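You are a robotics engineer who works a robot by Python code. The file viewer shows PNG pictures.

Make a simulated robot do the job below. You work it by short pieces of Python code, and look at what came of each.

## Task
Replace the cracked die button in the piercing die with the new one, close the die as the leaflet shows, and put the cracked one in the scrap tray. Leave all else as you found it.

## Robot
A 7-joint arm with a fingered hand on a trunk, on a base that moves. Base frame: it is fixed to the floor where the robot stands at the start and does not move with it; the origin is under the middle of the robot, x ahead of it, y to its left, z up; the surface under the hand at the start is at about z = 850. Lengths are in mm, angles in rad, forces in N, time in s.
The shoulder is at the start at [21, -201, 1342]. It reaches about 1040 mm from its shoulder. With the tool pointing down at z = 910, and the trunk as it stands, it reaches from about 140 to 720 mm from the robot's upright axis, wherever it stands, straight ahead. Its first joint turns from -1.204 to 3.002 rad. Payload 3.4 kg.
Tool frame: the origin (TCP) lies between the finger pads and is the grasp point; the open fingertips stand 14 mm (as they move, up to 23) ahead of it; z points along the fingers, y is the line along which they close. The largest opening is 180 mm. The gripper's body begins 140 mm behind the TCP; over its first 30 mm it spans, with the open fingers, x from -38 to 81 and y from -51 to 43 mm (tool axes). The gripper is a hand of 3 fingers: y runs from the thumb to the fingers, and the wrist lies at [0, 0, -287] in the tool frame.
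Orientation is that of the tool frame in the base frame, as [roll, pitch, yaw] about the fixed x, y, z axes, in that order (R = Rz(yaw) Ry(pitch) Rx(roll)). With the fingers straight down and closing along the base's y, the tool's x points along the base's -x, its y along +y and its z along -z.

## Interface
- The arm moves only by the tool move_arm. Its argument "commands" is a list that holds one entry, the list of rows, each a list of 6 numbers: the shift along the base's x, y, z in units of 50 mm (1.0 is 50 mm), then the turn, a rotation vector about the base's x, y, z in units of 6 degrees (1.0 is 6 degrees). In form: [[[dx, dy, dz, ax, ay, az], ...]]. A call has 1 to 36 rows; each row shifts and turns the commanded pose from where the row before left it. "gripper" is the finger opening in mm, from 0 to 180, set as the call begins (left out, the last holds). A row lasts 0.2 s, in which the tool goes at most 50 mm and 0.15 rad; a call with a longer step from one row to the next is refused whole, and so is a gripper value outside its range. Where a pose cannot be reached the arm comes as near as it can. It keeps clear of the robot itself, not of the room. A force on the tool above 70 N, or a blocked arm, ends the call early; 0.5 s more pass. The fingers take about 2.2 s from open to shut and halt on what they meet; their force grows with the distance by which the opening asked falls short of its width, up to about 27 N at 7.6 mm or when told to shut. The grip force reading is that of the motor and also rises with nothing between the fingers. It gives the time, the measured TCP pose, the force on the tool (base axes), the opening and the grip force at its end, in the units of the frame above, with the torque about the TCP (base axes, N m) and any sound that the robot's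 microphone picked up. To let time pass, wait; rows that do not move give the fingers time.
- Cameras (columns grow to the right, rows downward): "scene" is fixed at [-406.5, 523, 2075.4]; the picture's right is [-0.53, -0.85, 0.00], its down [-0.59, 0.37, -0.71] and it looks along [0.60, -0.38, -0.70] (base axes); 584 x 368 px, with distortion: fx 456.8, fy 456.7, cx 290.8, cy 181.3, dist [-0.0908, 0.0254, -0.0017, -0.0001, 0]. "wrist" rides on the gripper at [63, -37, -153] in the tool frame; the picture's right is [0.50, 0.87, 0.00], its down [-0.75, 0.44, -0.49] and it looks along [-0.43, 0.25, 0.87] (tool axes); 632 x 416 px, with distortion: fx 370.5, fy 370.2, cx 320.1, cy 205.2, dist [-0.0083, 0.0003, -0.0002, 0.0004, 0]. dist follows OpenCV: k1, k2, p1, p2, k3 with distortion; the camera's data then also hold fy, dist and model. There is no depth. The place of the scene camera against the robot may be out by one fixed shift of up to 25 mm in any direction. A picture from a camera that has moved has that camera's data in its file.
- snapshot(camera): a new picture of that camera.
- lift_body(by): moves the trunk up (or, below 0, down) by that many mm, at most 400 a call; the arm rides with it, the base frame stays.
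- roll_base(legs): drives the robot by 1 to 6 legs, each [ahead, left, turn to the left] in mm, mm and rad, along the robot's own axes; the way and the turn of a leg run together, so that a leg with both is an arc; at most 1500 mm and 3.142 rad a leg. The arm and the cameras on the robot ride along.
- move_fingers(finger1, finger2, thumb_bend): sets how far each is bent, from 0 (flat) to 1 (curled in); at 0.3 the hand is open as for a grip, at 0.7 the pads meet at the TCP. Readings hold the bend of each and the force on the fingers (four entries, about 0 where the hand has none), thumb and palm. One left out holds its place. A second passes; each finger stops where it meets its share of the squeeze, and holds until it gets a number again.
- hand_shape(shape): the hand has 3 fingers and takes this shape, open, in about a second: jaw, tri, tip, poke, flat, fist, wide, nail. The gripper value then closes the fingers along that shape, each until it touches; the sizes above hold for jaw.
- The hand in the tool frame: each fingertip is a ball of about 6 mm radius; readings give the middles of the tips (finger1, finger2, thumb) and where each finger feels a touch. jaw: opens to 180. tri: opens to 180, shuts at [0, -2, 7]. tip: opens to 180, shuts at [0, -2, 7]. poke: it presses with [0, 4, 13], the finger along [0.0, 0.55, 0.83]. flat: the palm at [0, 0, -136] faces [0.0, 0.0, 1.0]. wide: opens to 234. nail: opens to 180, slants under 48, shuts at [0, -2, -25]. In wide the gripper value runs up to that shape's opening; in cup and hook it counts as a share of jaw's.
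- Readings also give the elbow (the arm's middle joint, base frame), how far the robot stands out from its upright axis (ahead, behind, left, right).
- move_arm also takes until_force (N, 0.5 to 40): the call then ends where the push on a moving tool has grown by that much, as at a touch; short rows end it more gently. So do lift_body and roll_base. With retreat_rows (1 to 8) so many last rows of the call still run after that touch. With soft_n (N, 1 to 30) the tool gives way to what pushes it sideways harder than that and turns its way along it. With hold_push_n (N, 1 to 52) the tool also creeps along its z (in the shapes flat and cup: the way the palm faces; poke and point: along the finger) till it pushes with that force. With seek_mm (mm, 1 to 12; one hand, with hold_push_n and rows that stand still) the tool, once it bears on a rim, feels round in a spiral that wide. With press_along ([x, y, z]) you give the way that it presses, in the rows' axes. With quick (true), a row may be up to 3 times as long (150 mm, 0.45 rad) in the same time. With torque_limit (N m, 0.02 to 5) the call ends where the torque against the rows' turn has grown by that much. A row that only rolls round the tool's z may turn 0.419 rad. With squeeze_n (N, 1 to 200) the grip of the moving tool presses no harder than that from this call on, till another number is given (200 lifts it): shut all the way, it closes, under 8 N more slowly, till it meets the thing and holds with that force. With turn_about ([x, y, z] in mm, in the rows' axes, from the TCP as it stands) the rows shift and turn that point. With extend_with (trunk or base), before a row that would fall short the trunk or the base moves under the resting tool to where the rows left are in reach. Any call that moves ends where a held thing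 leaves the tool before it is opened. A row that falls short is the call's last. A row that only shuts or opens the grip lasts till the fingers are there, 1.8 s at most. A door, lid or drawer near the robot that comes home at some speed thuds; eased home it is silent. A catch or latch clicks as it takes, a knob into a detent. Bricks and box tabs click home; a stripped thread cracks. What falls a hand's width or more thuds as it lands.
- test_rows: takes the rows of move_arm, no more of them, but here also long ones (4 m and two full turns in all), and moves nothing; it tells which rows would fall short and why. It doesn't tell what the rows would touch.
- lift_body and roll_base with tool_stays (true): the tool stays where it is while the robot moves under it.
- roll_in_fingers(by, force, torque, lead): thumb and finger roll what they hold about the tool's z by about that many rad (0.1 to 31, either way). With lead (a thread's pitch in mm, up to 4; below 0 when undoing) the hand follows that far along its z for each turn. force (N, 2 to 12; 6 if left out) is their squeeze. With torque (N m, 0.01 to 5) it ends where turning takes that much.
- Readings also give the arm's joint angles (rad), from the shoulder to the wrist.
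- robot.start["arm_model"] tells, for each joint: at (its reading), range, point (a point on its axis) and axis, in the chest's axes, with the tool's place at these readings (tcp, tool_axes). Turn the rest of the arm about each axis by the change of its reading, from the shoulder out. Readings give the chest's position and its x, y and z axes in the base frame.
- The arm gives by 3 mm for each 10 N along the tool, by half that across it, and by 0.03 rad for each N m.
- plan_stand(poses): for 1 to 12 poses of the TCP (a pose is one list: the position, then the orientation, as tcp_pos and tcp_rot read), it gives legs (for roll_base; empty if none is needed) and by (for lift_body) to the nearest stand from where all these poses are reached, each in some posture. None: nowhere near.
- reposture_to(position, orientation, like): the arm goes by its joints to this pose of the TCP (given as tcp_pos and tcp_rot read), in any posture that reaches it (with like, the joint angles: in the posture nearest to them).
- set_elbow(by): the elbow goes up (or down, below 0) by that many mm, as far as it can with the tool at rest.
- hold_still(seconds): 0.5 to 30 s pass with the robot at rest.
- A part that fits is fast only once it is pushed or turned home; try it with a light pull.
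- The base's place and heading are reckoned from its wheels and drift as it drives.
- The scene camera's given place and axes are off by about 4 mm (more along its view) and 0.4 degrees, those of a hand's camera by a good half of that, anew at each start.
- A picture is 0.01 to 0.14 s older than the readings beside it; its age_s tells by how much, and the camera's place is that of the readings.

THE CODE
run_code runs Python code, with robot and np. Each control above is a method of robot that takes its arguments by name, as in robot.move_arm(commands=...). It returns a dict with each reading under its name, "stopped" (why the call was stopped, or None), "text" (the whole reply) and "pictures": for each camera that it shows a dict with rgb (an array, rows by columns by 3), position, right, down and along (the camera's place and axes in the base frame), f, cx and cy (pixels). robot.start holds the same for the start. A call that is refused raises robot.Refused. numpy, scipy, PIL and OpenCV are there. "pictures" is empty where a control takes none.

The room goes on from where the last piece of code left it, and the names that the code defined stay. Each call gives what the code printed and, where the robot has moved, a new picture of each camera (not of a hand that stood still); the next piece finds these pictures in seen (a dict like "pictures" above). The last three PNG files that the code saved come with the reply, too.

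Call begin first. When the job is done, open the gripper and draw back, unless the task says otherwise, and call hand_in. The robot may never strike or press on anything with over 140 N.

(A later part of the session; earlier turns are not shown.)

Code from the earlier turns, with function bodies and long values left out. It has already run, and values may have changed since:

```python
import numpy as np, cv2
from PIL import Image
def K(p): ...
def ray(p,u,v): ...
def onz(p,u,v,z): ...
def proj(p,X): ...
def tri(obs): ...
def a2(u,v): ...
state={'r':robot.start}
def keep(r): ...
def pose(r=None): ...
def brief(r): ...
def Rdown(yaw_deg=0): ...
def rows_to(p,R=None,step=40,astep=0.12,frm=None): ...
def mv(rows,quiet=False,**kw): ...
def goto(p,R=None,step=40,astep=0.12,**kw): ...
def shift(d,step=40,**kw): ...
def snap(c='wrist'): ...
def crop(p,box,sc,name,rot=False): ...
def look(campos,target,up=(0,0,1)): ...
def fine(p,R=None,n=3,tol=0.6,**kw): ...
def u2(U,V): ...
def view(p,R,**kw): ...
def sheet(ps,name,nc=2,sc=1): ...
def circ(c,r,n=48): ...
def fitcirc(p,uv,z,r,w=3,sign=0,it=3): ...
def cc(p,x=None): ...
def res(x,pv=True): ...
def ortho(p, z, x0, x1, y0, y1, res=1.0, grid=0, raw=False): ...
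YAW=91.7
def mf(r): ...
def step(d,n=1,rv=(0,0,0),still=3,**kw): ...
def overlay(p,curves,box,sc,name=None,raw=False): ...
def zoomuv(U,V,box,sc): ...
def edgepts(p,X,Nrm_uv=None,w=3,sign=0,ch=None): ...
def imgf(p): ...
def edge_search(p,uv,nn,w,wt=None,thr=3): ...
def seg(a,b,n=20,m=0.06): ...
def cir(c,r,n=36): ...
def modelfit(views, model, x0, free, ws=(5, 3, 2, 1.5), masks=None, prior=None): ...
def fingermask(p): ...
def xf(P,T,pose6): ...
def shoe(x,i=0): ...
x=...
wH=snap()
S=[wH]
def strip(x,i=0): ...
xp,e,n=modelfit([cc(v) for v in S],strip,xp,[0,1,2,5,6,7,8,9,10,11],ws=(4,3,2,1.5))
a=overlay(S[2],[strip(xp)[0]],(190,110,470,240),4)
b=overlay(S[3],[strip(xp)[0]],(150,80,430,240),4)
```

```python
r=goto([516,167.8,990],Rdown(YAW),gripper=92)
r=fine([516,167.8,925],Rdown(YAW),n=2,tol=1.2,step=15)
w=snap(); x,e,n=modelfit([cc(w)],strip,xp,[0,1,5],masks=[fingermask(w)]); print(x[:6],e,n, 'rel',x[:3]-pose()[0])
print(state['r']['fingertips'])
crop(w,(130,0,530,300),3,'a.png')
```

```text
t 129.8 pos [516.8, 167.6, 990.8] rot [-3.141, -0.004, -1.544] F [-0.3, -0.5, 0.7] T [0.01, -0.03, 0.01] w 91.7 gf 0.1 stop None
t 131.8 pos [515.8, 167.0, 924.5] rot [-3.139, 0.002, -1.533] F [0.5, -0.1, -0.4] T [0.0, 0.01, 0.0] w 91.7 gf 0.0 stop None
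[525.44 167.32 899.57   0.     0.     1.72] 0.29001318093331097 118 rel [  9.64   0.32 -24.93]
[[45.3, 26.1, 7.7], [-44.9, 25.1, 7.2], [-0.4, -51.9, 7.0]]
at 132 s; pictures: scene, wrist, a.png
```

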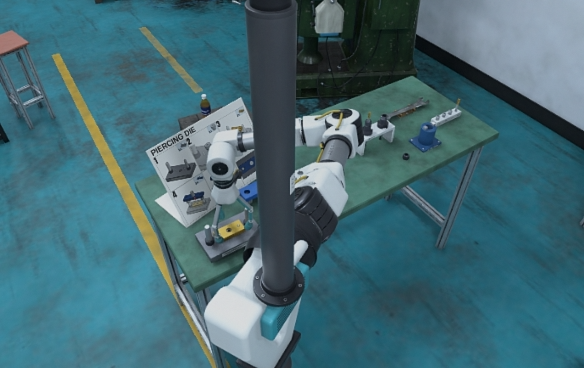

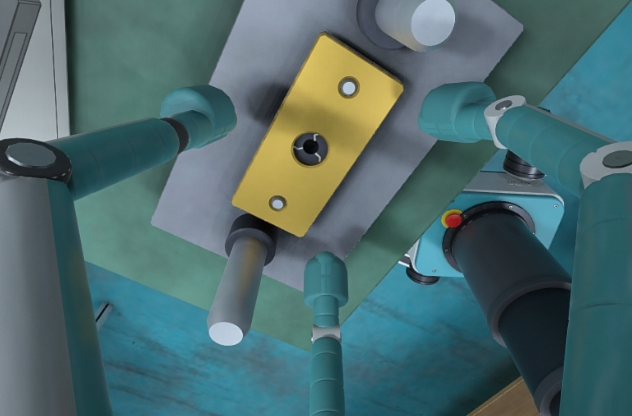

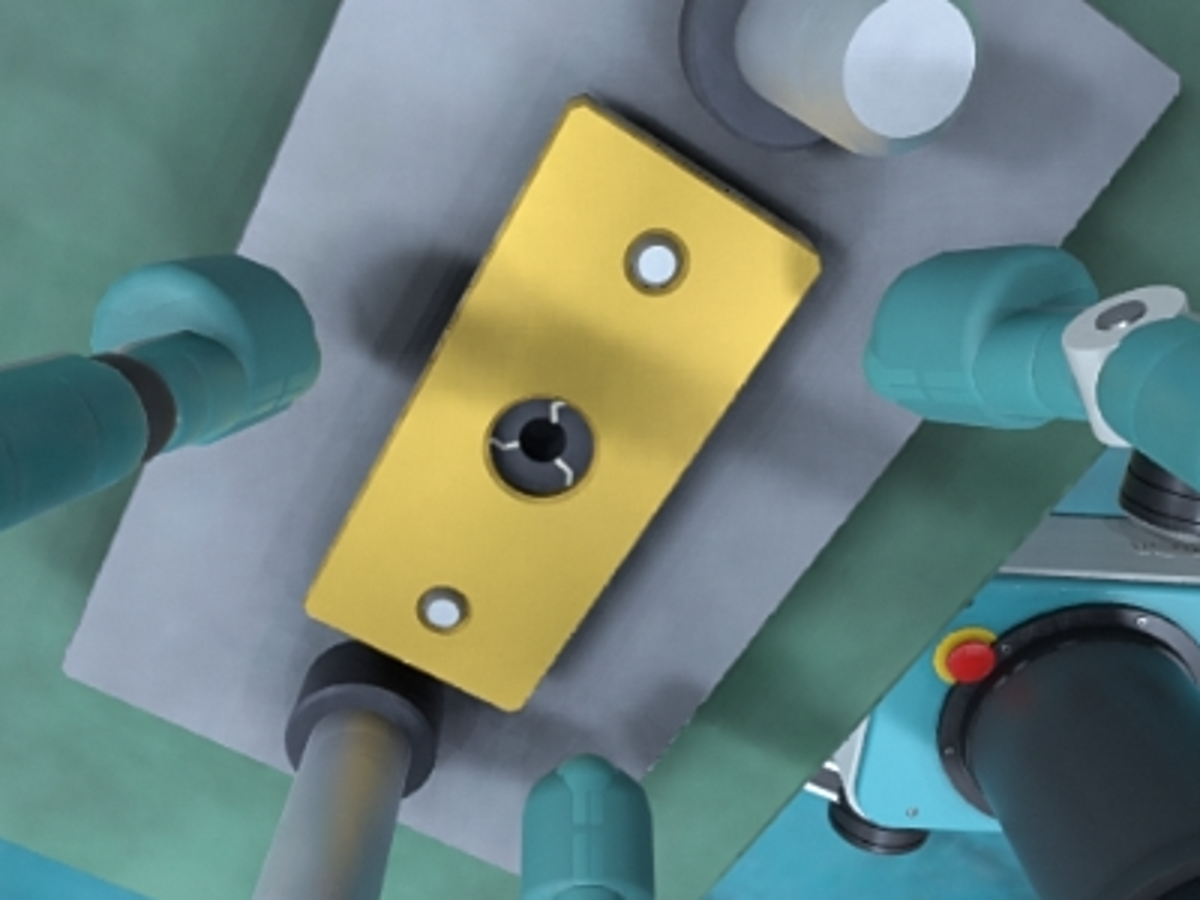

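```python
r=step([0,0,-20],4,still=0,until_force=3)
r=step([0,0,-16],16,still=0,until_force=2.5)
r=step([0,0,0],1); print(r['fingertips'],r.get('touch'))
crop(snap(),(130,0,530,300),3,'a.png')
```

```text
t 133.2 pos [516.8, 168.3, 903.8] rot [-3.139, 0.004, -1.533] F [-0.4, -0.5, 0.6] T [0.02, 0.02, -0.02] w 91.7 ff [0.0, 0.0, 0.0, 0.0, 0.1] stop None {}
t 136.4 pos [519.0, 168.0, 894.0] rot [-3.141, 0.002, -1.533] F [-0.2, 0.2, 1.0] T [-0.02, 0.03, -0.02] w 91.8 ff [1.0, 0.0, 0.1, 0.1, 0.0] stop stopped in row 13: the force on the tool changed by as much as was asked; the commanded pose now lies on the row's line, as far along as the tool got {}
t 137.7 pos [517.8, 168.8, 896.1] rot [-3.139, 0.002, -1.533] F [0.06, 0.0, 1.18] T [-0.03, 0.02, 0.06] w 91.8 ff [1.4, 0.0, 0.0, 0.0, 0.0] stop None {}
[[45.2, 25.3, 6.8], [-44.9, 25.1, 7.2], [-0.4, -51.9, 7.0]] [[46.6, 26.8, 13.5], None, None]
at 138 s; pictures: scene, wrist, a.png
```

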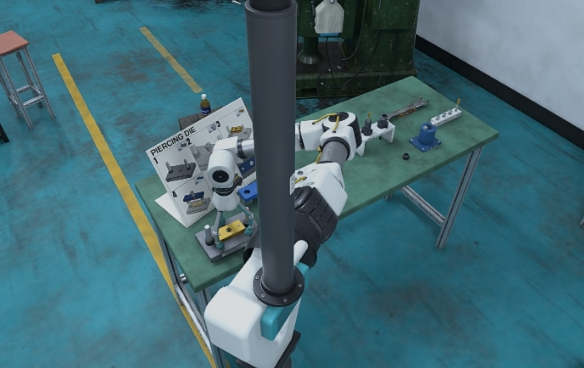

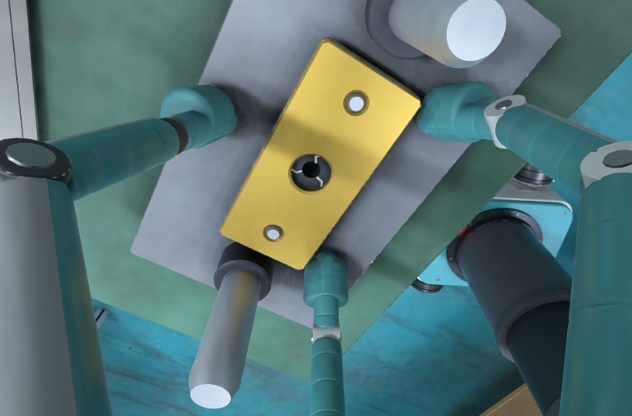

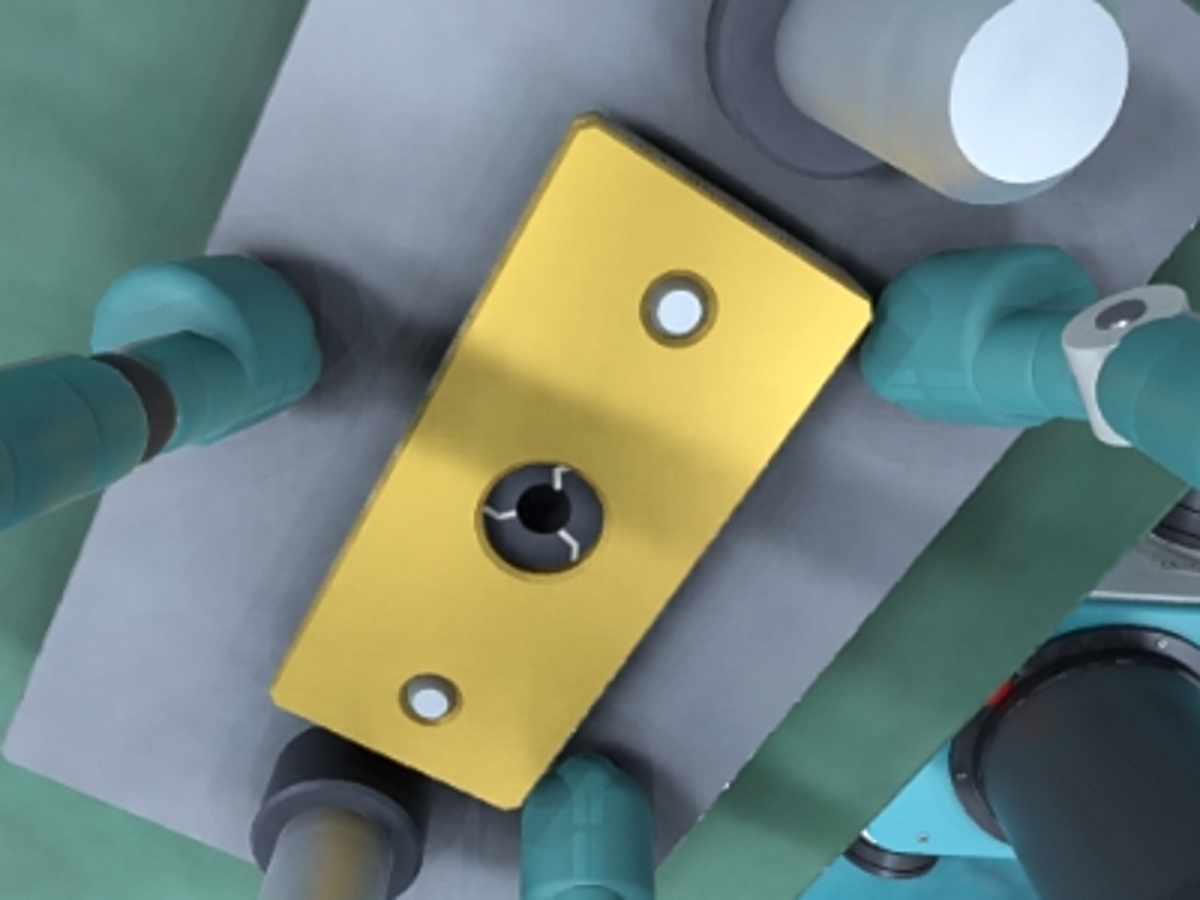

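```python
r=step([-1.5,0,1.8],1,gripper=74)
print(r['fingertips'],r.get('touch'))
r=step([0,0,0],1,gripper=0,squeeze_n=12,still=5)
print(r['fingertips'],r.get('touch'))
w=snap(); wI=w; x,e,n=modelfit([cc(w)],strip,xp,[0,1,5],masks=[fingermask(w)]); print(x[:6],e,n, 'rel',x[:3]-pose()[0])
crop(w,(130,0,530,300),3,'a.png')
```

```text
t 139.1 pos [516.7, 169.3, 894.9] rot [-3.139, 0.004, -1.533] F [-0.34, 0.01, 0.14] T [-0.01, -0.01, -0.04] w 73.7 ff [0.0, 0.0, 0.0, 0.1, 0.0] stop None {}
[[36.6, 21.9, 6.6], [-38.0, 22.3, 7.1], [-0.1, -42.8, 6.8]] None
t 141.4 pos [515.6, 168.0, 895.9] rot [-3.141, 0.004, -1.533] F [-1.51, -0.2, 0.07] T [0.01, 0.01, 0.0] w 52.4 ff [9.9, 9.1, 0.0, 0.1, 15.5] stop None {}
[[19.1, 16.2, 5.9], [-19.7, 16.3, 6.2], [0.0, -37.7, 6.7]] [[19.1, 12.2, 6.0], [-19.8, 12.0, 6.2], [-0.2, -34.4, 7.3]]
[526.03 167.43 899.57   0.     0.     1.54] 0.31396973425038865 92 rel [10.43 -0.57  3.67]
at 141 s; pictures: scene, wrist, a.png
```

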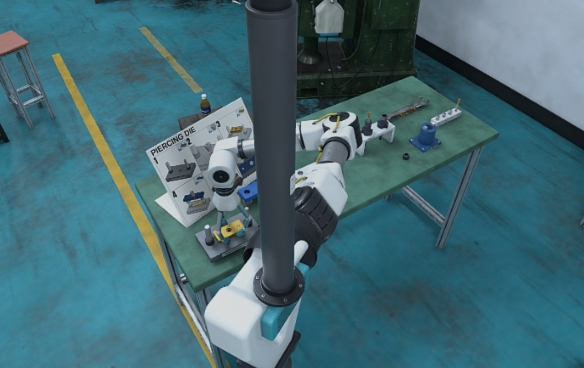

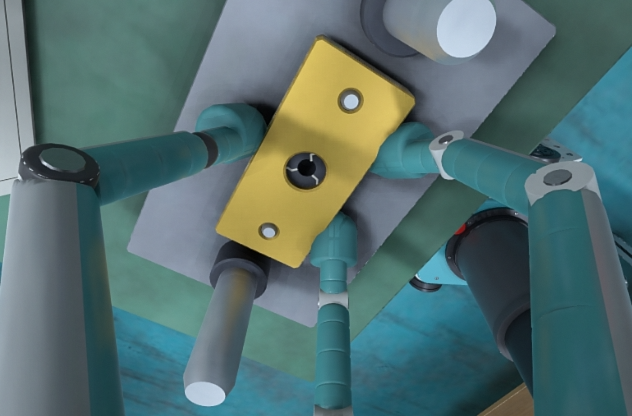

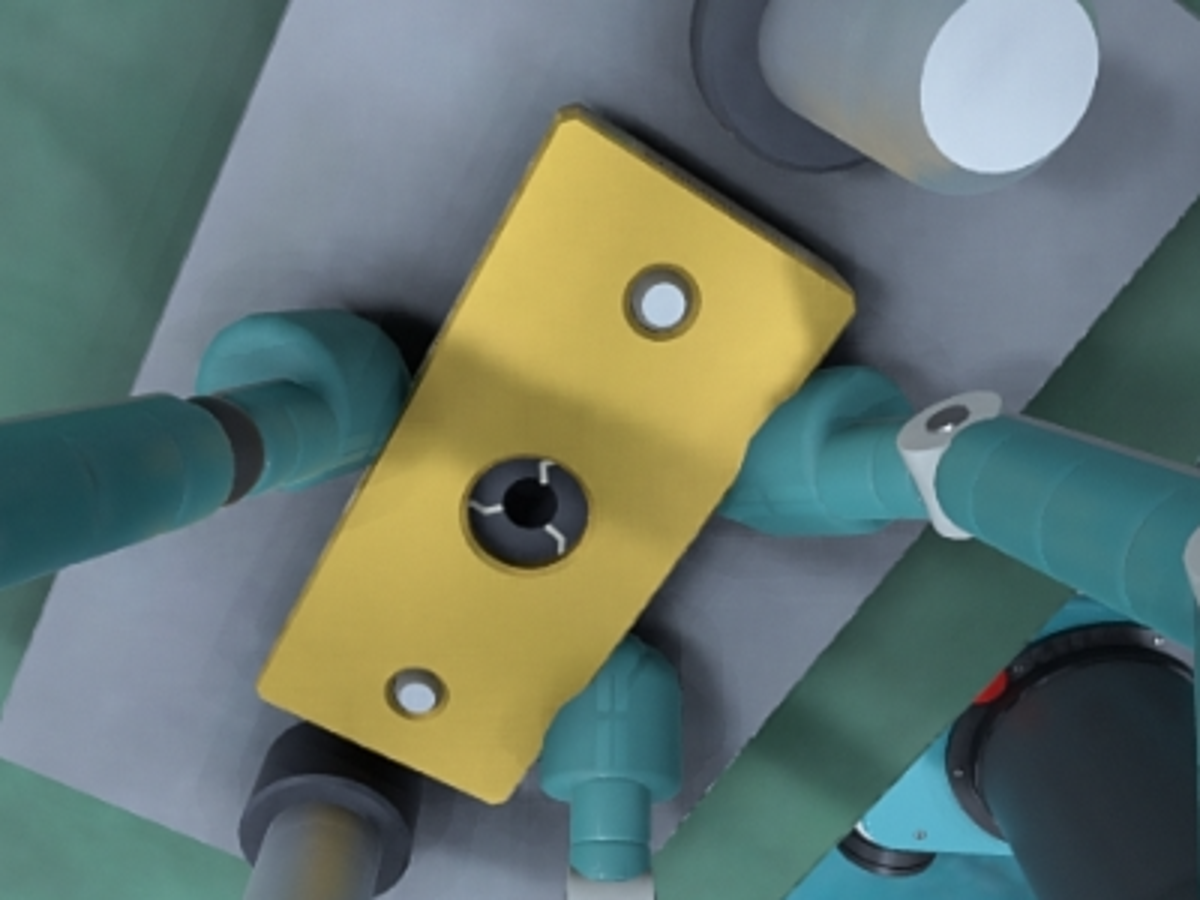

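```python
REFS=[]
for i in range(6):
    r=step([0,0,3 if i<2 else 6],2)
    w=snap(); REFS.append(w)
    x0=xp.copy(); x0[:3]+=w['position']-wI['position']
    x,e,n=modelfit([cc(w)],strip,x0,range(6)); print('   ',x[:6],round(e,2),n,r['fingertips'])
    if r['stopped'] or abs(mf(r)[2])>10 or np.hypot(*mf(r)[:2])>5: break
```

```text
t 142.6 pos [514.3, 167.5, 895.1] rot [-3.14, 0.002, -1.534] F [-3.7, -0.75, -4.06] T [-0.04, 0.01, -0.02] w 52.8 ff [10.3, 9.6, 0.0, 0.0, 16.1] stop None {}
    [525.96 167.59 898.84   0.3   -1.01   1.5 ] 0.19 104 [[19.7, 14.9, 6.0], [-20.6, 15.3, 6.1], [0.4, -38.6, 6.5]]
t 143.7 pos [514.9, 168.1, 897.5] rot [3.141, 0.002, -1.534] F [-3.43, -0.74, -6.86] T [0.01, 0.07, 0.01] w 52.8 ff [10.0, 9.3, 0.0, 0.0, 16.1] stop None {}
    [525.91 167.64 901.46   0.88  -0.05   1.55] 0.23 103 [[19.7, 14.9, 6.0], [-20.6, 15.3, 6.1], [0.4, -38.6, 6.5]]
t 144.8 pos [513.7, 167.3, 903.6] rot [3.141, 0.002, -1.534] F [-3.42, -1.03, -6.84] T [0.01, 0.07, 0.0] w 52.8 ff [9.9, 9.4, 0.0, 0.1, 16.3] stop None {}
    [526.36 167.42 907.2    0.49  -0.01   1.63] 0.21 89 [[19.7, 14.9, 6.0], [-20.6, 15.3, 6.1], [0.4, -38.6, 6.5]]
t 145.9 pos [514.2, 168.5, 910.6] rot [3.14, 0.003, -1.533] F [-2.78, -0.14, -6.17] T [-0.06, 0.1, -0.01] w 52.4 ff [10.0, 8.9, 0.0, 0.0, 16.3] stop None {}
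    [526.01 168.13 913.24  -0.29  -0.15   1.66] 0.2 83 [[19.7, 14.9, 6.0], [-20.8, 14.9, 4.9], [0.4, -38.6, 6.5]]
t 147.0 pos [517.8, 169.9, 919.2] rot [-3.14, 0.005, -1.534] F [-0.22, 0.03, -5.5] T [-0.01, 0.06, 0.0] w 53.0 ff [9.1, 8.1, 0.1, 0.0, 17.5] stop None {}
    [528.05 168.4  920.03  -0.28  -0.27   1.38] 0.12 80 [[18.8, 13.5, 5.5], [-20.6, 13.0, 6.3], [0.4, -39.1, 7.5]]
t 148.1 pos [516.2, 169.3, 925.4] rot [-3.14, 0.005, -1.534] F [-0.31, 0.18, -5.67] T [0.02, 0.09, -0.02] w 53.0 ff [9.1, 8.2, 0.0, 0.0, 17.4] stop None {}
    [528.72 169.25 927.54  -0.48  -0.68   1.47] 0.14 87 [[18.8, 13.5, 5.5], [-20.6, 13.0, 6.3], [0.4, -39.1, 7.5]]
at 148 s; pictures: scene, wrist
```

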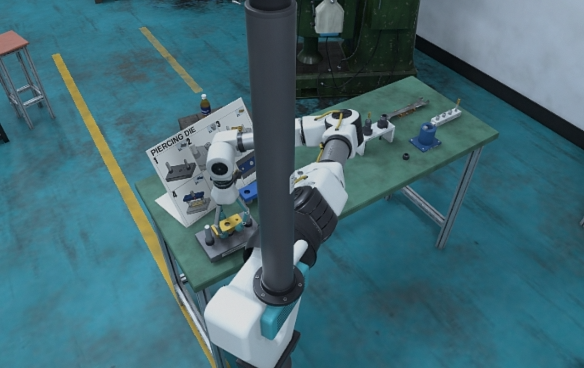

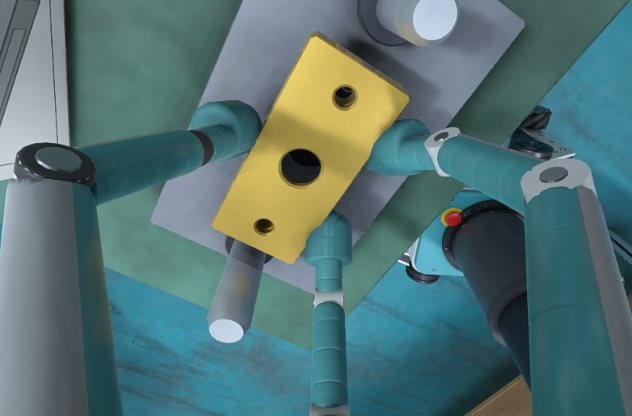

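```python
r=step([0,0,75],5,still=0)
r=step([-58,-185,0],10,still=0)
r=step([0,0,-105],7,still=3)
w=snap(); x0=xp.copy(); x0[:3]+=w['position']-wI['position']+np.array([1.5,0,0])
x,e,n=modelfit([cc(w)],strip,x0,range(6)); print('   ',x[:6],round(e,2),n,r['fingertips'])
```

```text
t 149.9 pos [517.0, 167.7, 999.1] rot [-3.141, 0.005, -1.534] F [0.9, -0.2, -6.0] T [-0.03, 0.09, 0.01] w 53.0 ff [9.0, 8.2, 0.1, 0.0, 17.5] stop None {}
t 152.5 pos [458.9, -16.9, 1001.0] rot [-3.139, 0.007, -1.533] F [0.9, 0.1, -6.0] T [0.0, 0.07, 0.0] w 53.1 ff [9.1, 8.2, 0.0, 0.0, 17.6] stop None {}
t 155.1 pos [458.1, -17.8, 894.5] rot [-3.14, 0.005, -1.533] F [0.12, -0.25, -5.85] T [0.0, 0.09, 0.01] w 53.1 ff [9.2, 8.2, 0.0, 0.0, 17.6] stop None {}
    [471.12 -17.35 897.24  -0.38  -0.55   1.34] 0.17 89 [[18.8, 13.5, 5.5], [-20.6, 13.0, 6.3], [0.4, -39.1, 7.5]]
at 155 s; pictures: scene, wrist
```

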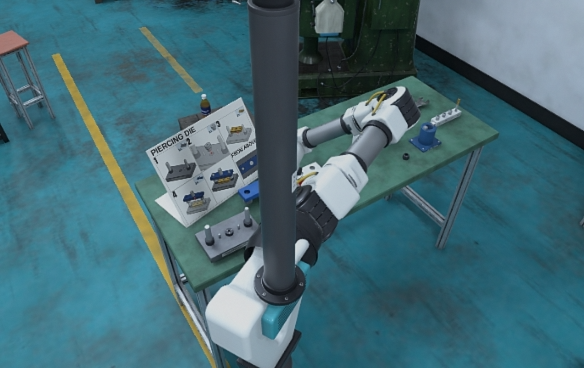

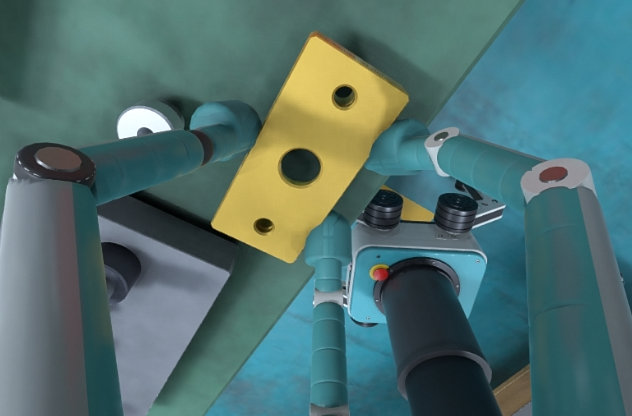

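```python
r=step([0,0,-18],4,still=0,until_force=3)
r=step([0,0,-16],16,still=0,until_force=4)
r=step([0,0,0],1)
w=snap(); x0=x.copy(); x0[2]=870
x,e,n=modelfit([cc(w)],strip,x0,range(6)); print('   ',x[:6],round(e,2),n,r['fingertips'],r.get('touch'))
```

```text
t 156.6 pos [458.0, -16.1, 878.1] rot [-3.14, 0.005, -1.533] F [0.3, 0.0, -5.4] T [0.04, 0.1, 0.01] w 53.1 ff [8.9, 8.3, 0.1, 0.1, 17.4] stop None {}
t 160.1 pos [458.1, -16.9, 866.9] rot [-3.14, 0.007, -1.532] F [-1.4, -0.4, -4.1] T [0.02, 0.05, 0.01] w 53.1 ff [8.8, 8.6, 0.0, 0.0, 17.1] stop stopped in row 15: the force on the tool changed by as much as was asked; the commanded pose now lies on the row's line, as far along as the tool got {}
t 161.1 pos [457.9, -16.7, 867.0] rot [-3.138, 0.006, -1.533] F [0.33, -0.26, -4.46] T [0.06, 0.06, -0.01] w 53.1 ff [8.6, 8.2, 0.0, 0.0, 17.3] stop None {}
    [470.75 -16.57 869.72   0.19  -0.44   1.09] 0.19 86 [[18.8, 13.5, 5.5], [-20.6, 13.0, 6.3], [0.4, -39.1, 7.5]] [[18.8, 11.2, 5.6], [-20.9, 9.5, 6.7], [-0.2, -36.0, 6.5]]
at 161 s; pictures: scene, wrist
```

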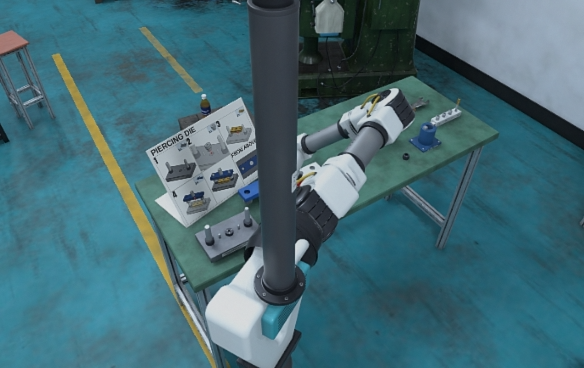

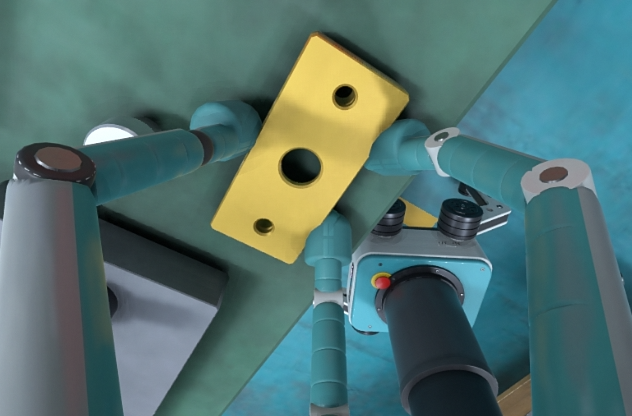

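```python
r=step([0,0,-1.4],1)
r=step([0,0,0],1,gripper=78,still=4)
w=snap(); x,e,n=modelfit([cc(w)],strip,x,range(6)); print('   ',x[:6],round(e,2),n); xstrip_park=x.copy()
r=step([0,0,130],6,still=0)
r=goto([526,168,1000],Rdown(YAW),gripper=78)
r=step([0,0,0],1)
B=[snap()]
B.append(view([560,168,1000],Rdown(150)))
B.append(view([526,168,990],Rdown(91.7)))
crop(B[1],(170,80,490,270),4,'a.png');crop(B[2],(170,0,490,270),4,'b.png')
```

```text
t 162.0 pos [458.2, -16.5, 866.8] rot [-3.14, 0.006, -1.535] F [-0.24, -0.92, -2.53] T [0.02, 0.03, -0.03] w 53.1 ff [9.0, 8.8, 0.0, 0.0, 17.0] stop None {}
t 164.0 pos [458.2, -16.4, 865.3] rot [-3.138, 0.006, -1.535] F [-0.26, -0.33, -0.24] T [-0.03, 0.01, 0.02] w 77.7 ff [0.0, 0.1, 0.0, 0.0, 0.0] stop None {}
    [472.15 -17.08 869.74   0.17  -0.29   1.31] 0.11 92
t 166.3 pos [457.0, -16.3, 997.2] rot [-3.138, 0.006, -1.535] F [-0.6, -0.3, 0.7] T [0.02, 0.01, -0.01] w 77.7 ff [0.1, 0.0, 0.1, 0.0, 0.0] stop None {}
t 168.0 pos [527.9, 164.7, 998.0] rot [3.139, -0.002, -1.541] F [-0.1, 0.1, 0.4] T [-0.02, 0.0, -0.01] w 77.7 gf 0.0 stop None
t 168.8 pos [528.3, 166.2, 998.3] rot [3.139, 0.0, -1.541] F [0.15, -0.06, -0.07] T [-0.02, -0.02, -0.01] w 77.7 ff [0.1, 0.1, 0.1, 0.0, 0.0] stop None {}
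t 171.7 pos [559.1, 171.4, 1000.2] rot [3.14, 0.0, -0.525] F [-0.4, -0.3, 0.1] T [0.0, 0.0, 0.05] w 77.7 gf 0.1 stop None
    [0.953, 1.377, -1.004, 1.85, -1.696, 1.559, -0.098] [4.7, 308.9, 1344.1] [0.1, 313.8, 0.505]
t 174.8 pos [526.0, 166.7, 989.4] rot [-3.141, 0.002, -1.541] F [0.0, 0.3, 0.3] T [0.0, 0.0, 0.0] w 77.7 gf 0.0 stop None
    [0.881, 1.431, -0.986, 1.955, -1.7, 1.508, 0.977] [4.5, 308.8, 1344.1] [0.0, 313.8, 0.505]
at 175 s; pictures: scene, wrist, a.png, b.png
```

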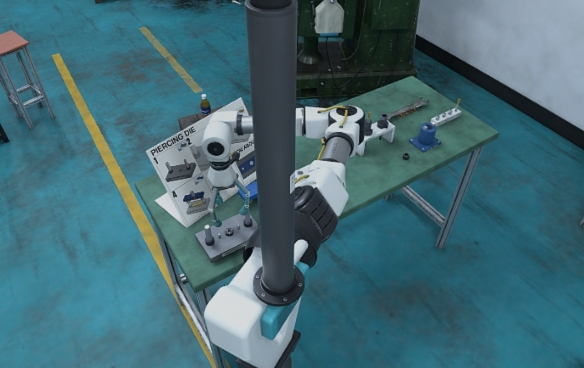

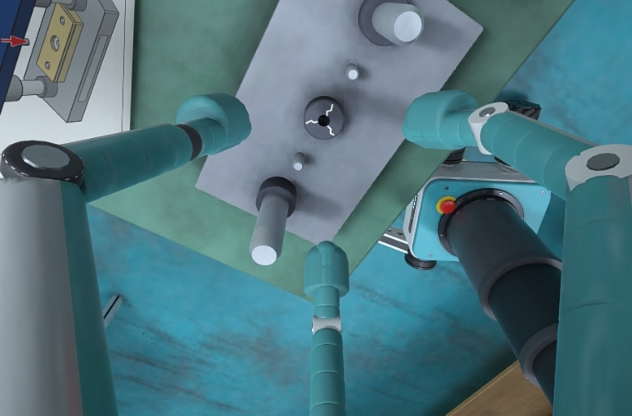

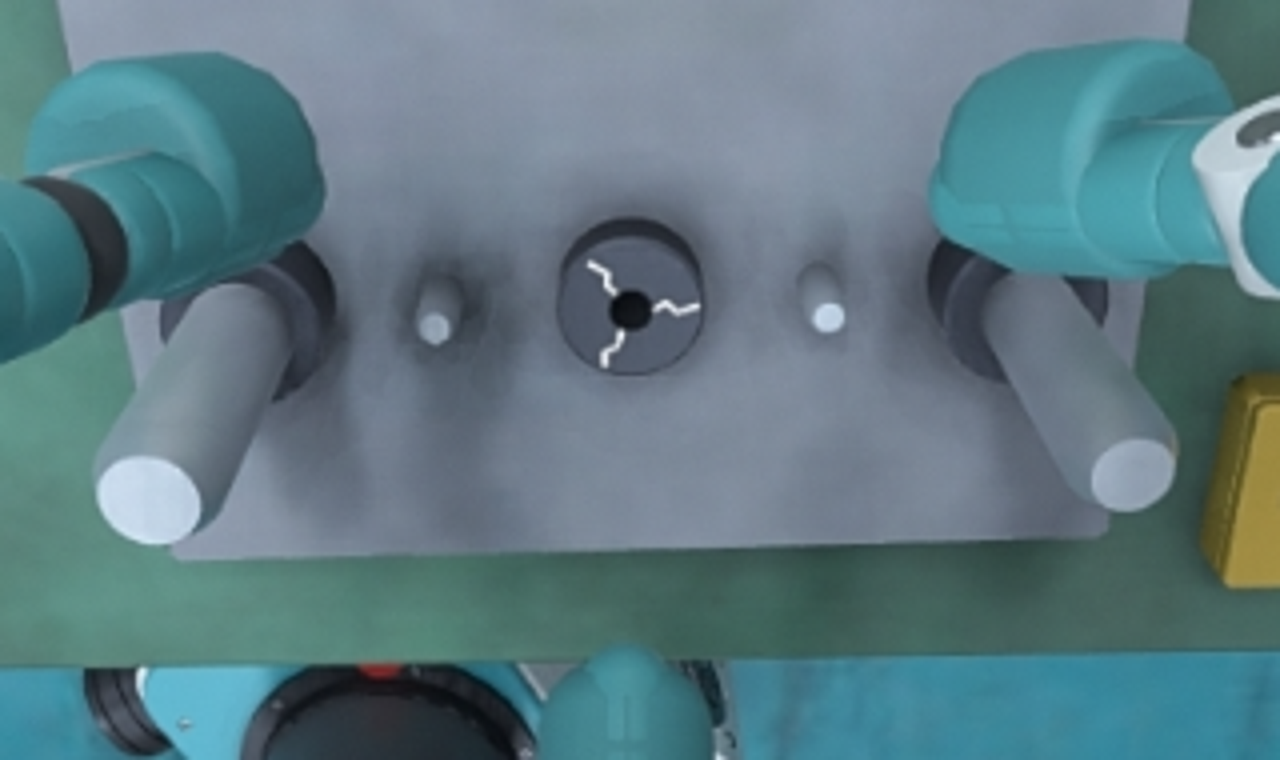

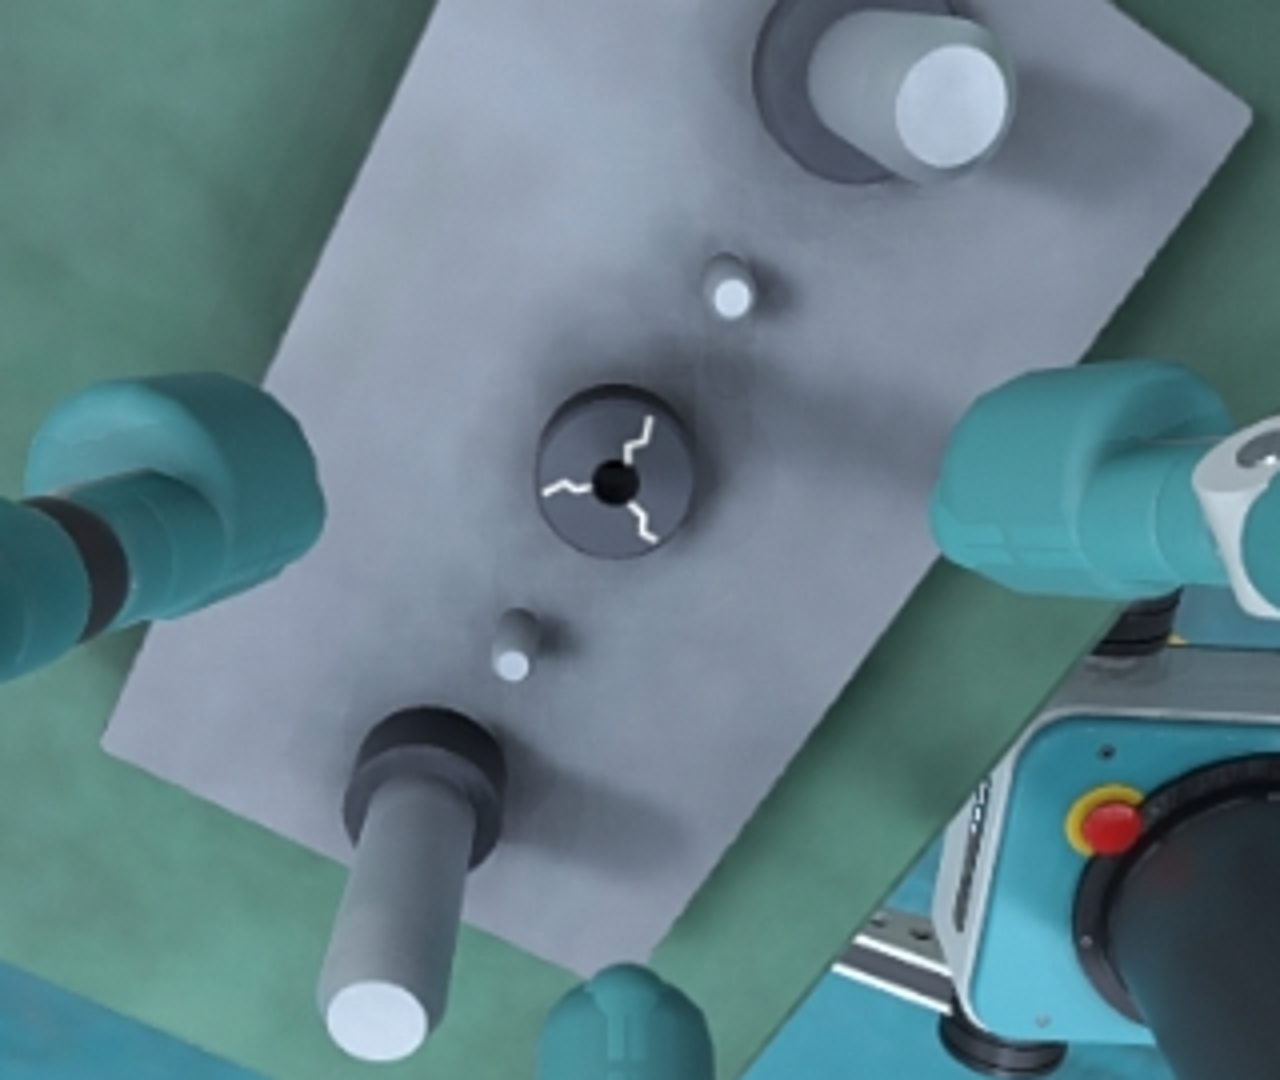

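```python
def button(x,i=0):
    parts=[cir([0,0,0],x[6],40),cir([0,0,0],x[7],24)]
    return xf(np.vstack([a for a,b in parts]),np.vstack([b for a,b in parts]),x[:6])
print(tri([(cc(B[1]),170+630/4-.5,80+310/4-.5),(cc(B[2]),170+616/4-.5,482/4-.5)]))
def die(x,i=0):
    # origin: base top at button seat. posts tops, dowel tops, outline
    hw,hl,hy,ph,dy,dh=x[6:12]
    parts=[cir([0,hy,ph],7.5,30),cir([0,-hy,ph],6.0,30),cir([0,dy,dh],2.85,14),cir([0,-dy,dh],2.85,14),
           seg([hw,-hl,0],[hw,hl,0],24),seg([-hw,-hl,0],[-hw,hl,0],24),seg([-hw,hl,0],[hw,hl,0],16),seg([-hw,-hl,0],[hw,-hl,0],16)]
    return xf(np.vstack([a for a,b in parts]),np.vstack([b for a,b in parts]),x[:6])
xd=np.array([525.7,167.8,881.5,0,0,1.7,59,100,71.5,82.7,36,18.5])
vs=B+S[1:]
def diev(x,i):
    y=x[:12].copy(); y[:3]+=x[12+3*i:15+3*i]; return die(y)
xx,e,n=modelfit([cc(v) for v in vs],diev,np.r_[xd,np.zeros(3*len(vs))],[0,1,2,5,6,7,8,9,10,11]+list(range(12,12+3*len(vs))),masks=[fingermask(v) for v in vs],prior=lambda x:x[12:]*0.5)
xd=xx[:12]; print(xd,e,n,xx[12:].reshape(-1,3))
xb=np.array([525.7,167.8,893,0,0,0,13.5,4])
xb,e,n=modelfit([cc(v) for v in B],button,xb,[0,1,2,6,7],ws=(3,2,1.5)); print(xb,e,n)
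r=step([0,0,0],1,gripper=42)
r=fine([525.7,167.8,920],Rdown(YAW),n=2,tol=1.2,step=15)
w=snap(); x,e,n=modelfit([cc(w)],button,xb,[0,1],masks=[fingermask(w)]); print(x[:6],e,n, 'rel',x[:3]-pose()[0])
overlay(w,[button(x)[0],die(xd)[0]],(130,0,530,400),3,'a.png');
```

```text
(array([526.75, 166.63, 897.85]), [0.22, 0.22])
[525.63 168.01 882.29   0.     0.     1.7   59.75  99.76  72.02  80.44  36.03  18.12] 0.09731722395826714 799 [[-0.64 -1.55 -0.05]
 [ 0.07 -1.75  0.59]
 [ 0.26  0.02 -0.62]
 [ 0.18  0.43 -0.01]
 [-0.06 -0.12  0.72]
 [-0.02  0.74 -0.45]]
[525.17 166.45 894.16   0.     0.     0.    13.95   4.01] 0.2878384920023919 154
t 176.5 pos [526.1, 166.7, 989.5] rot [-3.141, 0.002, -1.541] F [-0.11, 0.03, -0.11] T [0.0, -0.04, -0.02] w 42.3 ff [0.0, 0.1, 0.1, 0.1, 0.0] stop None {}
t 178.7 pos [525.9, 168.6, 918.8] rot [-3.141, 0.0, -1.541] F [0.3, 0.0, 0.2] T [0.01, 0.0, 0.0] w 42.3 gf 0.0 stop None
[526.24 166.6  894.16   0.     0.     0.  ] 0.23411705868897295 53 rel [  0.34  -2.   -24.64]
at 179 s; pictures: scene, wrist, a.png
```

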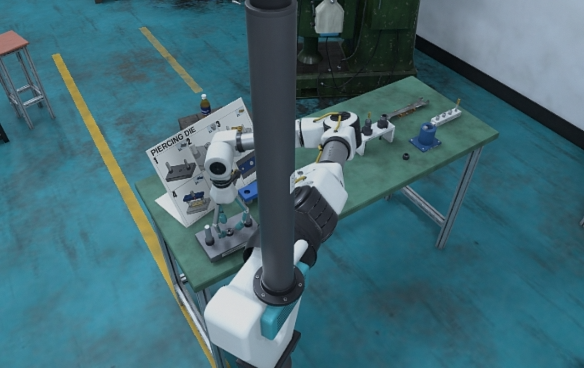

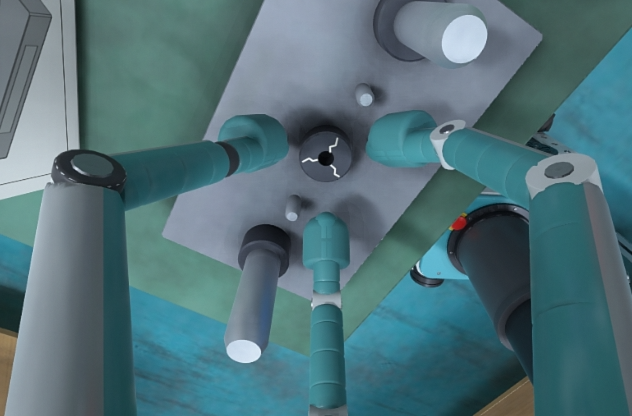

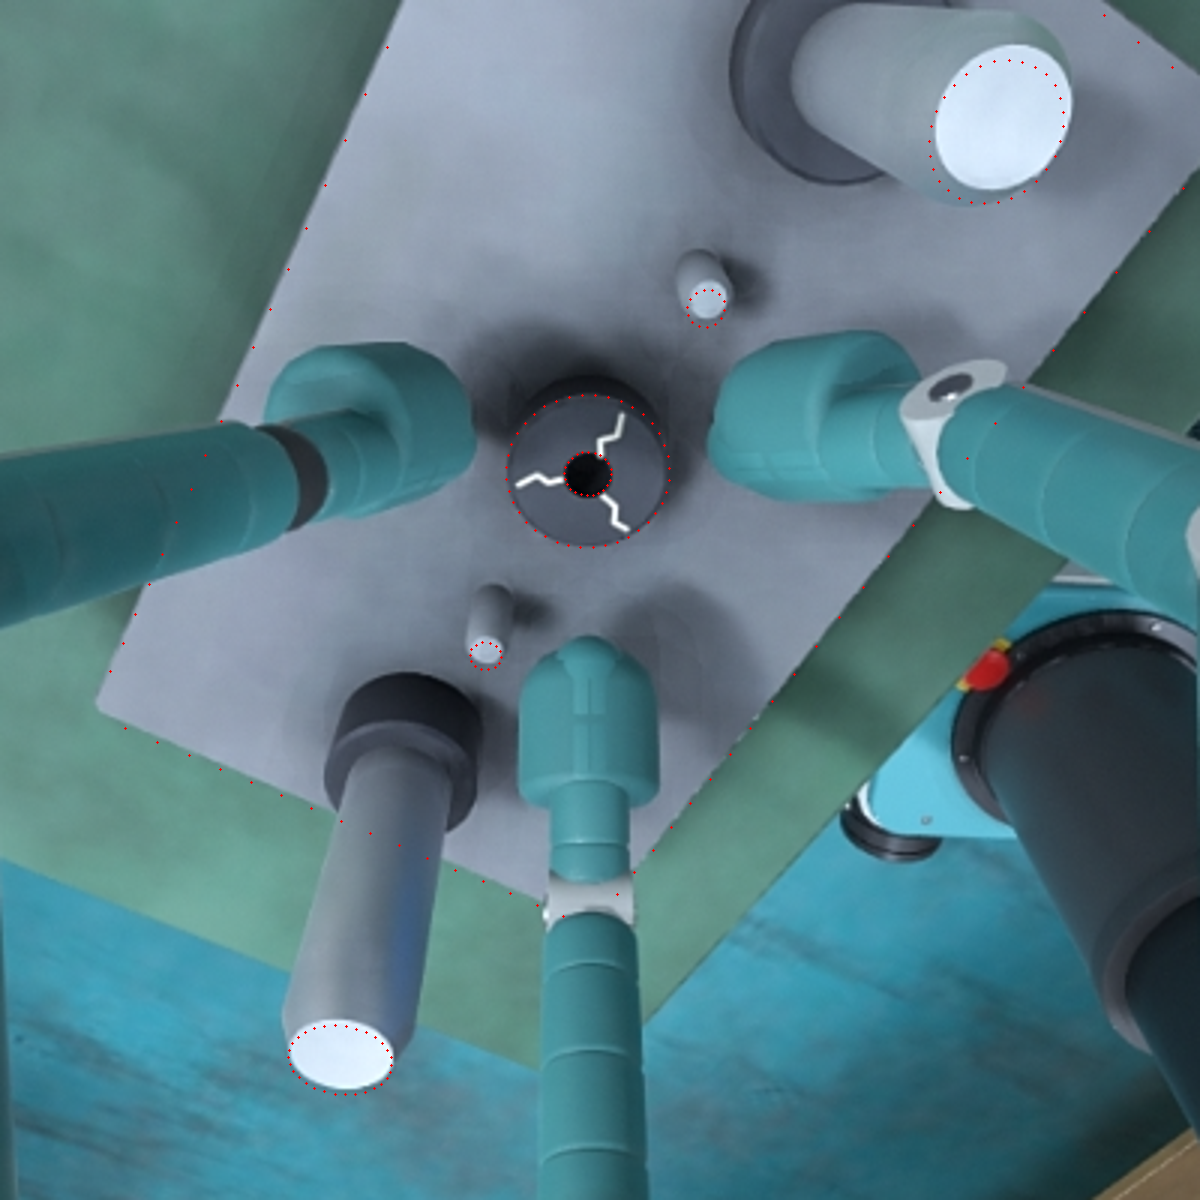

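```python
r=step([0.3,-1.8,-14],4,still=0,until_force=3)
r=step([0,0,-13],13,still=0,until_force=2.5)
r=step([0,0,0.8],1); print(r['fingertips'],r.get('touch'))
w=snap(); x,e,n=modelfit([cc(w)],button,xb,[0,1],masks=[fingermask(w)]); print(x[:6],e,n, 'rel',x[:3]-pose()[0])
crop(w,(200,70,460,300),4,'a.png')
```

```text
t 180.0 pos [526.3, 167.5, 904.7] rot [3.141, 0.002, -1.541] F [-1.1, 0.3, -0.9] T [0.0, 0.02, 0.0] w 42.3 ff [0.1, 0.0, 0.1, 0.0, 0.0] stop None {}
t 183.0 pos [526.7, 167.7, 894.6] rot [3.141, 0.0, -1.541] F [-0.4, -0.3, 0.5] T [0.02, -0.01, -0.01] w 42.1 ff [0.8, 0.5, 0.0, 0.0, 0.2] stop stopped in row 13: the force on the tool changed by as much as was asked; the commanded pose now lies on the row's line, as far along as the tool got {}
t 184.0 pos [525.5, 167.5, 895.6] rot [3.141, 0.0, -1.541] F [-0.15, 0.06, 0.63] T [-0.02, 0.0, 0.03] w 42.3 ff [0.1, 0.1, 0.1, 0.0, 0.0] stop None {}
[[24.2, 13.7, 6.7], [-24.0, 13.5, 7.2], [0.3, -26.7, 7.3]] None
[525.35 167.38 894.16   0.     0.     0.  ] 0.28279598332862044 48 rel [-0.15 -0.12 -1.44]
at 184 s; pictures: scene, wrist, a.png
```

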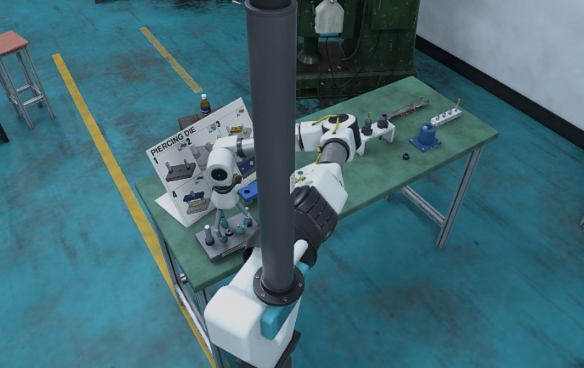

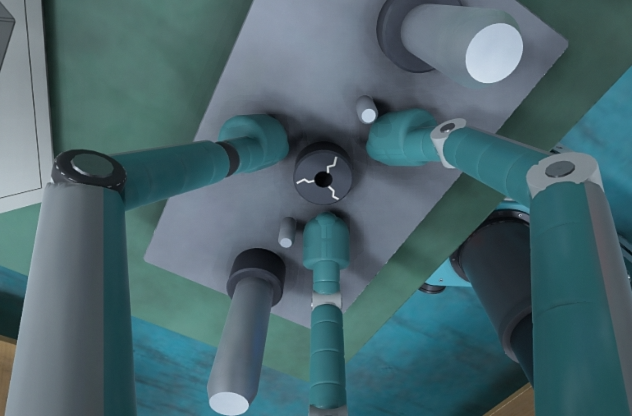

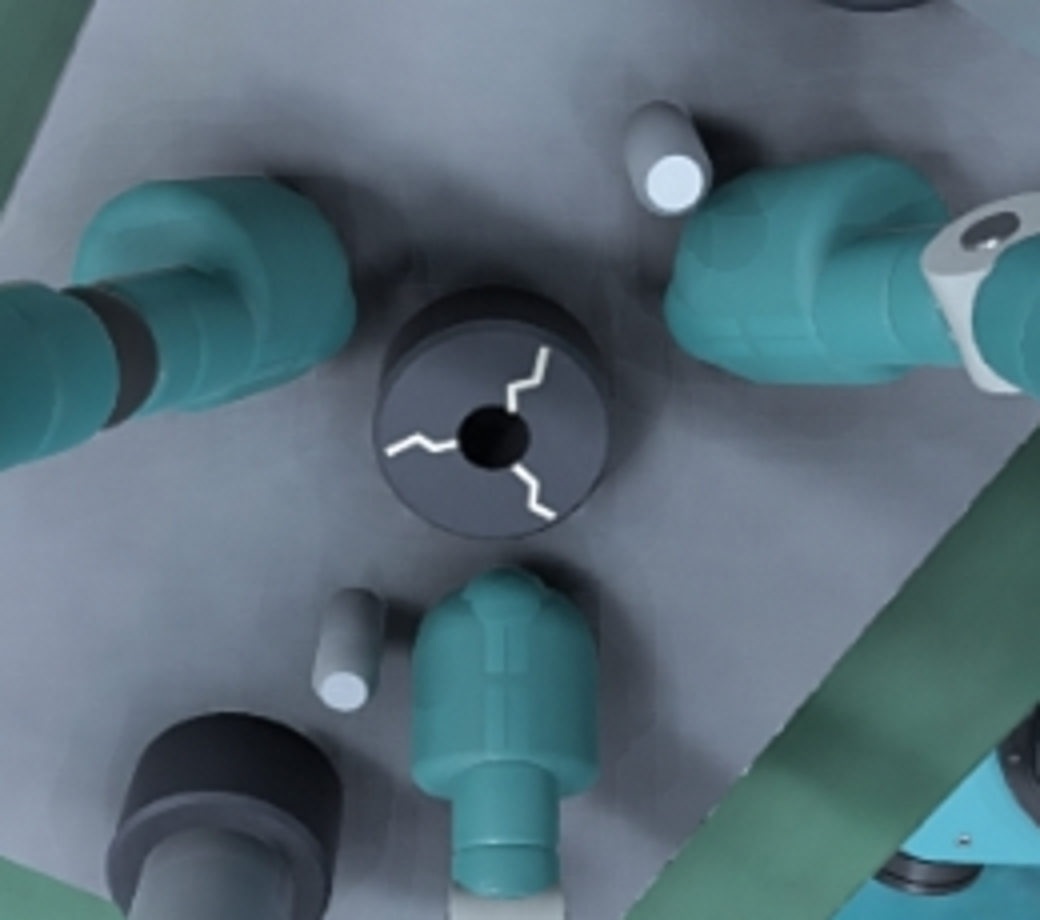

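```python
r=step([0,0,0],1,gripper=0,squeeze_n=12,still=5); print(r['fingertips'],r.get('touch'))
wJ=snap(); REFB=[wJ]
def relfit(w,model,x0,free,**kw):
    x,e,n=modelfit([cc(w)],model,x0,free,masks=[fingermask(w)],**kw); return x,e,n
xj,e,n=relfit(wJ,button,xb,[0,1,2]); print(xj[:3],e,n,relfit(wJ,die,xd,[0,1,2,5])[0][:6])
for i in range(7):
    r=step([0,0,2 if i<2 else 4],2)
    w=snap(); REFB.append(w)
    x0=xj.copy(); x0[:3]+=w['position']-wJ['position']
    x,e,n=relfit(w,button,x0,[0,1,2]); print('   ',x[:3],round(e,2),n,r['fingertips'],relfit(w,die,xd,[0,1,2,5])[0][:6])
    if r['stopped'] or abs(mf(r)[2])>10 or np.hypot(*mf(r)[:2])>5: break
crop(w,(200,70,460,300),4,'a.png')
```

```text
t 186.6 pos [525.5, 167.4, 895.5] rot [-3.141, 0.002, -1.541] F [0.16, 0.0, -0.13] T [-0.02, -0.01, 0.01] w 26.8 ff [6.3, 7.2, 0.0, 0.1, 7.7] stop None {}
[[13.9, 7.3, 6.2], [-16.9, 10.1, 6.9], [0.9, -18.1, 6.1]] [[9.6, 6.6, 5.4], [-12.7, 7.1, 6.8], [-1.1, -15.5, 6.6]]
[525.73 166.53 897.52] 0.2070469031341271 37 [525.52 167.03 883.02   0.     0.     1.67]
t 187.7 pos [525.6, 166.2, 899.2] rot [3.141, 0.002, -1.541] F [0.2, 0.75, -0.6] T [-0.04, 0.0, 0.0] w 26.8 ff [6.4, 7.6, 0.0, 0.0, 7.4] stop None {}
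    [525.55 165.59 900.83] 0.14 36 [[13.9, 7.3, 6.2], [-16.9, 10.1, 6.9], [0.9, -18.1, 6.1]] [525.05 166.64 883.08   0.     0.     1.75]
t 189.4 pos [524.9, 165.8, 900.3] rot [-3.141, 0.002, -1.541] F [0.02, 1.53, -0.81] T [0.06, 0.01, 0.0] w 26.1 ff [6.4, 9.0, 0.1, 0.0, 7.9] stop None {}
    [526.77 166.42 902.01] 0.18 36 [[13.0, 8.0, 7.2], [-16.9, 10.1, 6.9], [0.9, -18.1, 6.1]] [526.67 167.84 883.07   0.     0.     1.62]
t 190.5 pos [525.9, 167.9, 903.5] rot [-3.141, 0.002, -1.541] F [0.2, 0.3, -0.95] T [0.01, -0.01, -0.01] w 25.9 ff [6.8, 8.1, 0.1, 0.1, 8.0] stop None {}
    [526.11 165.76 905.02] 0.18 34 [[14.2, 8.6, 6.7], [-16.9, 10.1, 6.9], [0.9, -18.1, 6.1]] [526.16 166.78 882.55   0.     0.     1.65]
t 191.9 pos [524.9, 166.0, 908.5] rot [-3.141, 0.002, -1.541] F [-0.02, -0.13, -0.59] T [0.01, 0.03, -0.01] w 25.9 ff [10.0, 11.4, 0.0, 0.1, 10.9] stop None {}
    [523.09 170.62 900.12] 0.32 40 [[13.2, 9.3, 7.2], [-15.4, 10.2, 5.7], [0.9, -18.1, 6.1]] [525.9  167.3  882.39   0.     0.     1.79]
t 193.0 pos [524.7, 164.9, 912.9] rot [-3.141, 0.0, -1.541] F [-0.15, 0.04, -0.58] T [-0.01, -0.01, 0.0] w 25.9 ff [10.1, 11.4, 0.0, 0.1, 10.9] stop None {}
    [524.74 165.67 915.03] 0.17 33 [[13.2, 9.3, 7.2], [-15.4, 10.2, 5.7], [0.9, -18.1, 6.1]] [525.85 166.99 883.47   0.     0.     1.64]
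t 194.1 pos [523.7, 165.9, 915.1] rot [-3.141, 0.002, -1.541] F [0.02, -0.33, -0.82] T [-0.02, -0.02, 0.02] w 25.9 ff [10.0, 11.3, 0.0, 0.0, 10.9] stop None {}
    [521.92 171.36 907.4 ] 0.48 42 [[13.2, 9.3, 7.2], [-15.4, 10.2, 5.7], [0.9, -18.1, 6.1]] [525.71 167.31 883.47   0.     0.     1.68]
t 195.2 pos [525.4, 166.7, 919.0] rot [3.141, 0.002, -1.541] F [0.14, -0.27, -0.78] T [-0.01, -0.06, -0.02] w 27.1 ff [9.8, 11.5, 0.1, 0.0, 11.0] stop None {}
    [522.14 170.36 910.12] 0.39 42 [[13.2, 9.3, 7.2], [-16.0, 9.1, 6.5], [0.9, -18.1, 6.1]] [525.03 166.73 882.14   0.     0.     1.69]
at 195 s; pictures: scene, wrist, a.png
```

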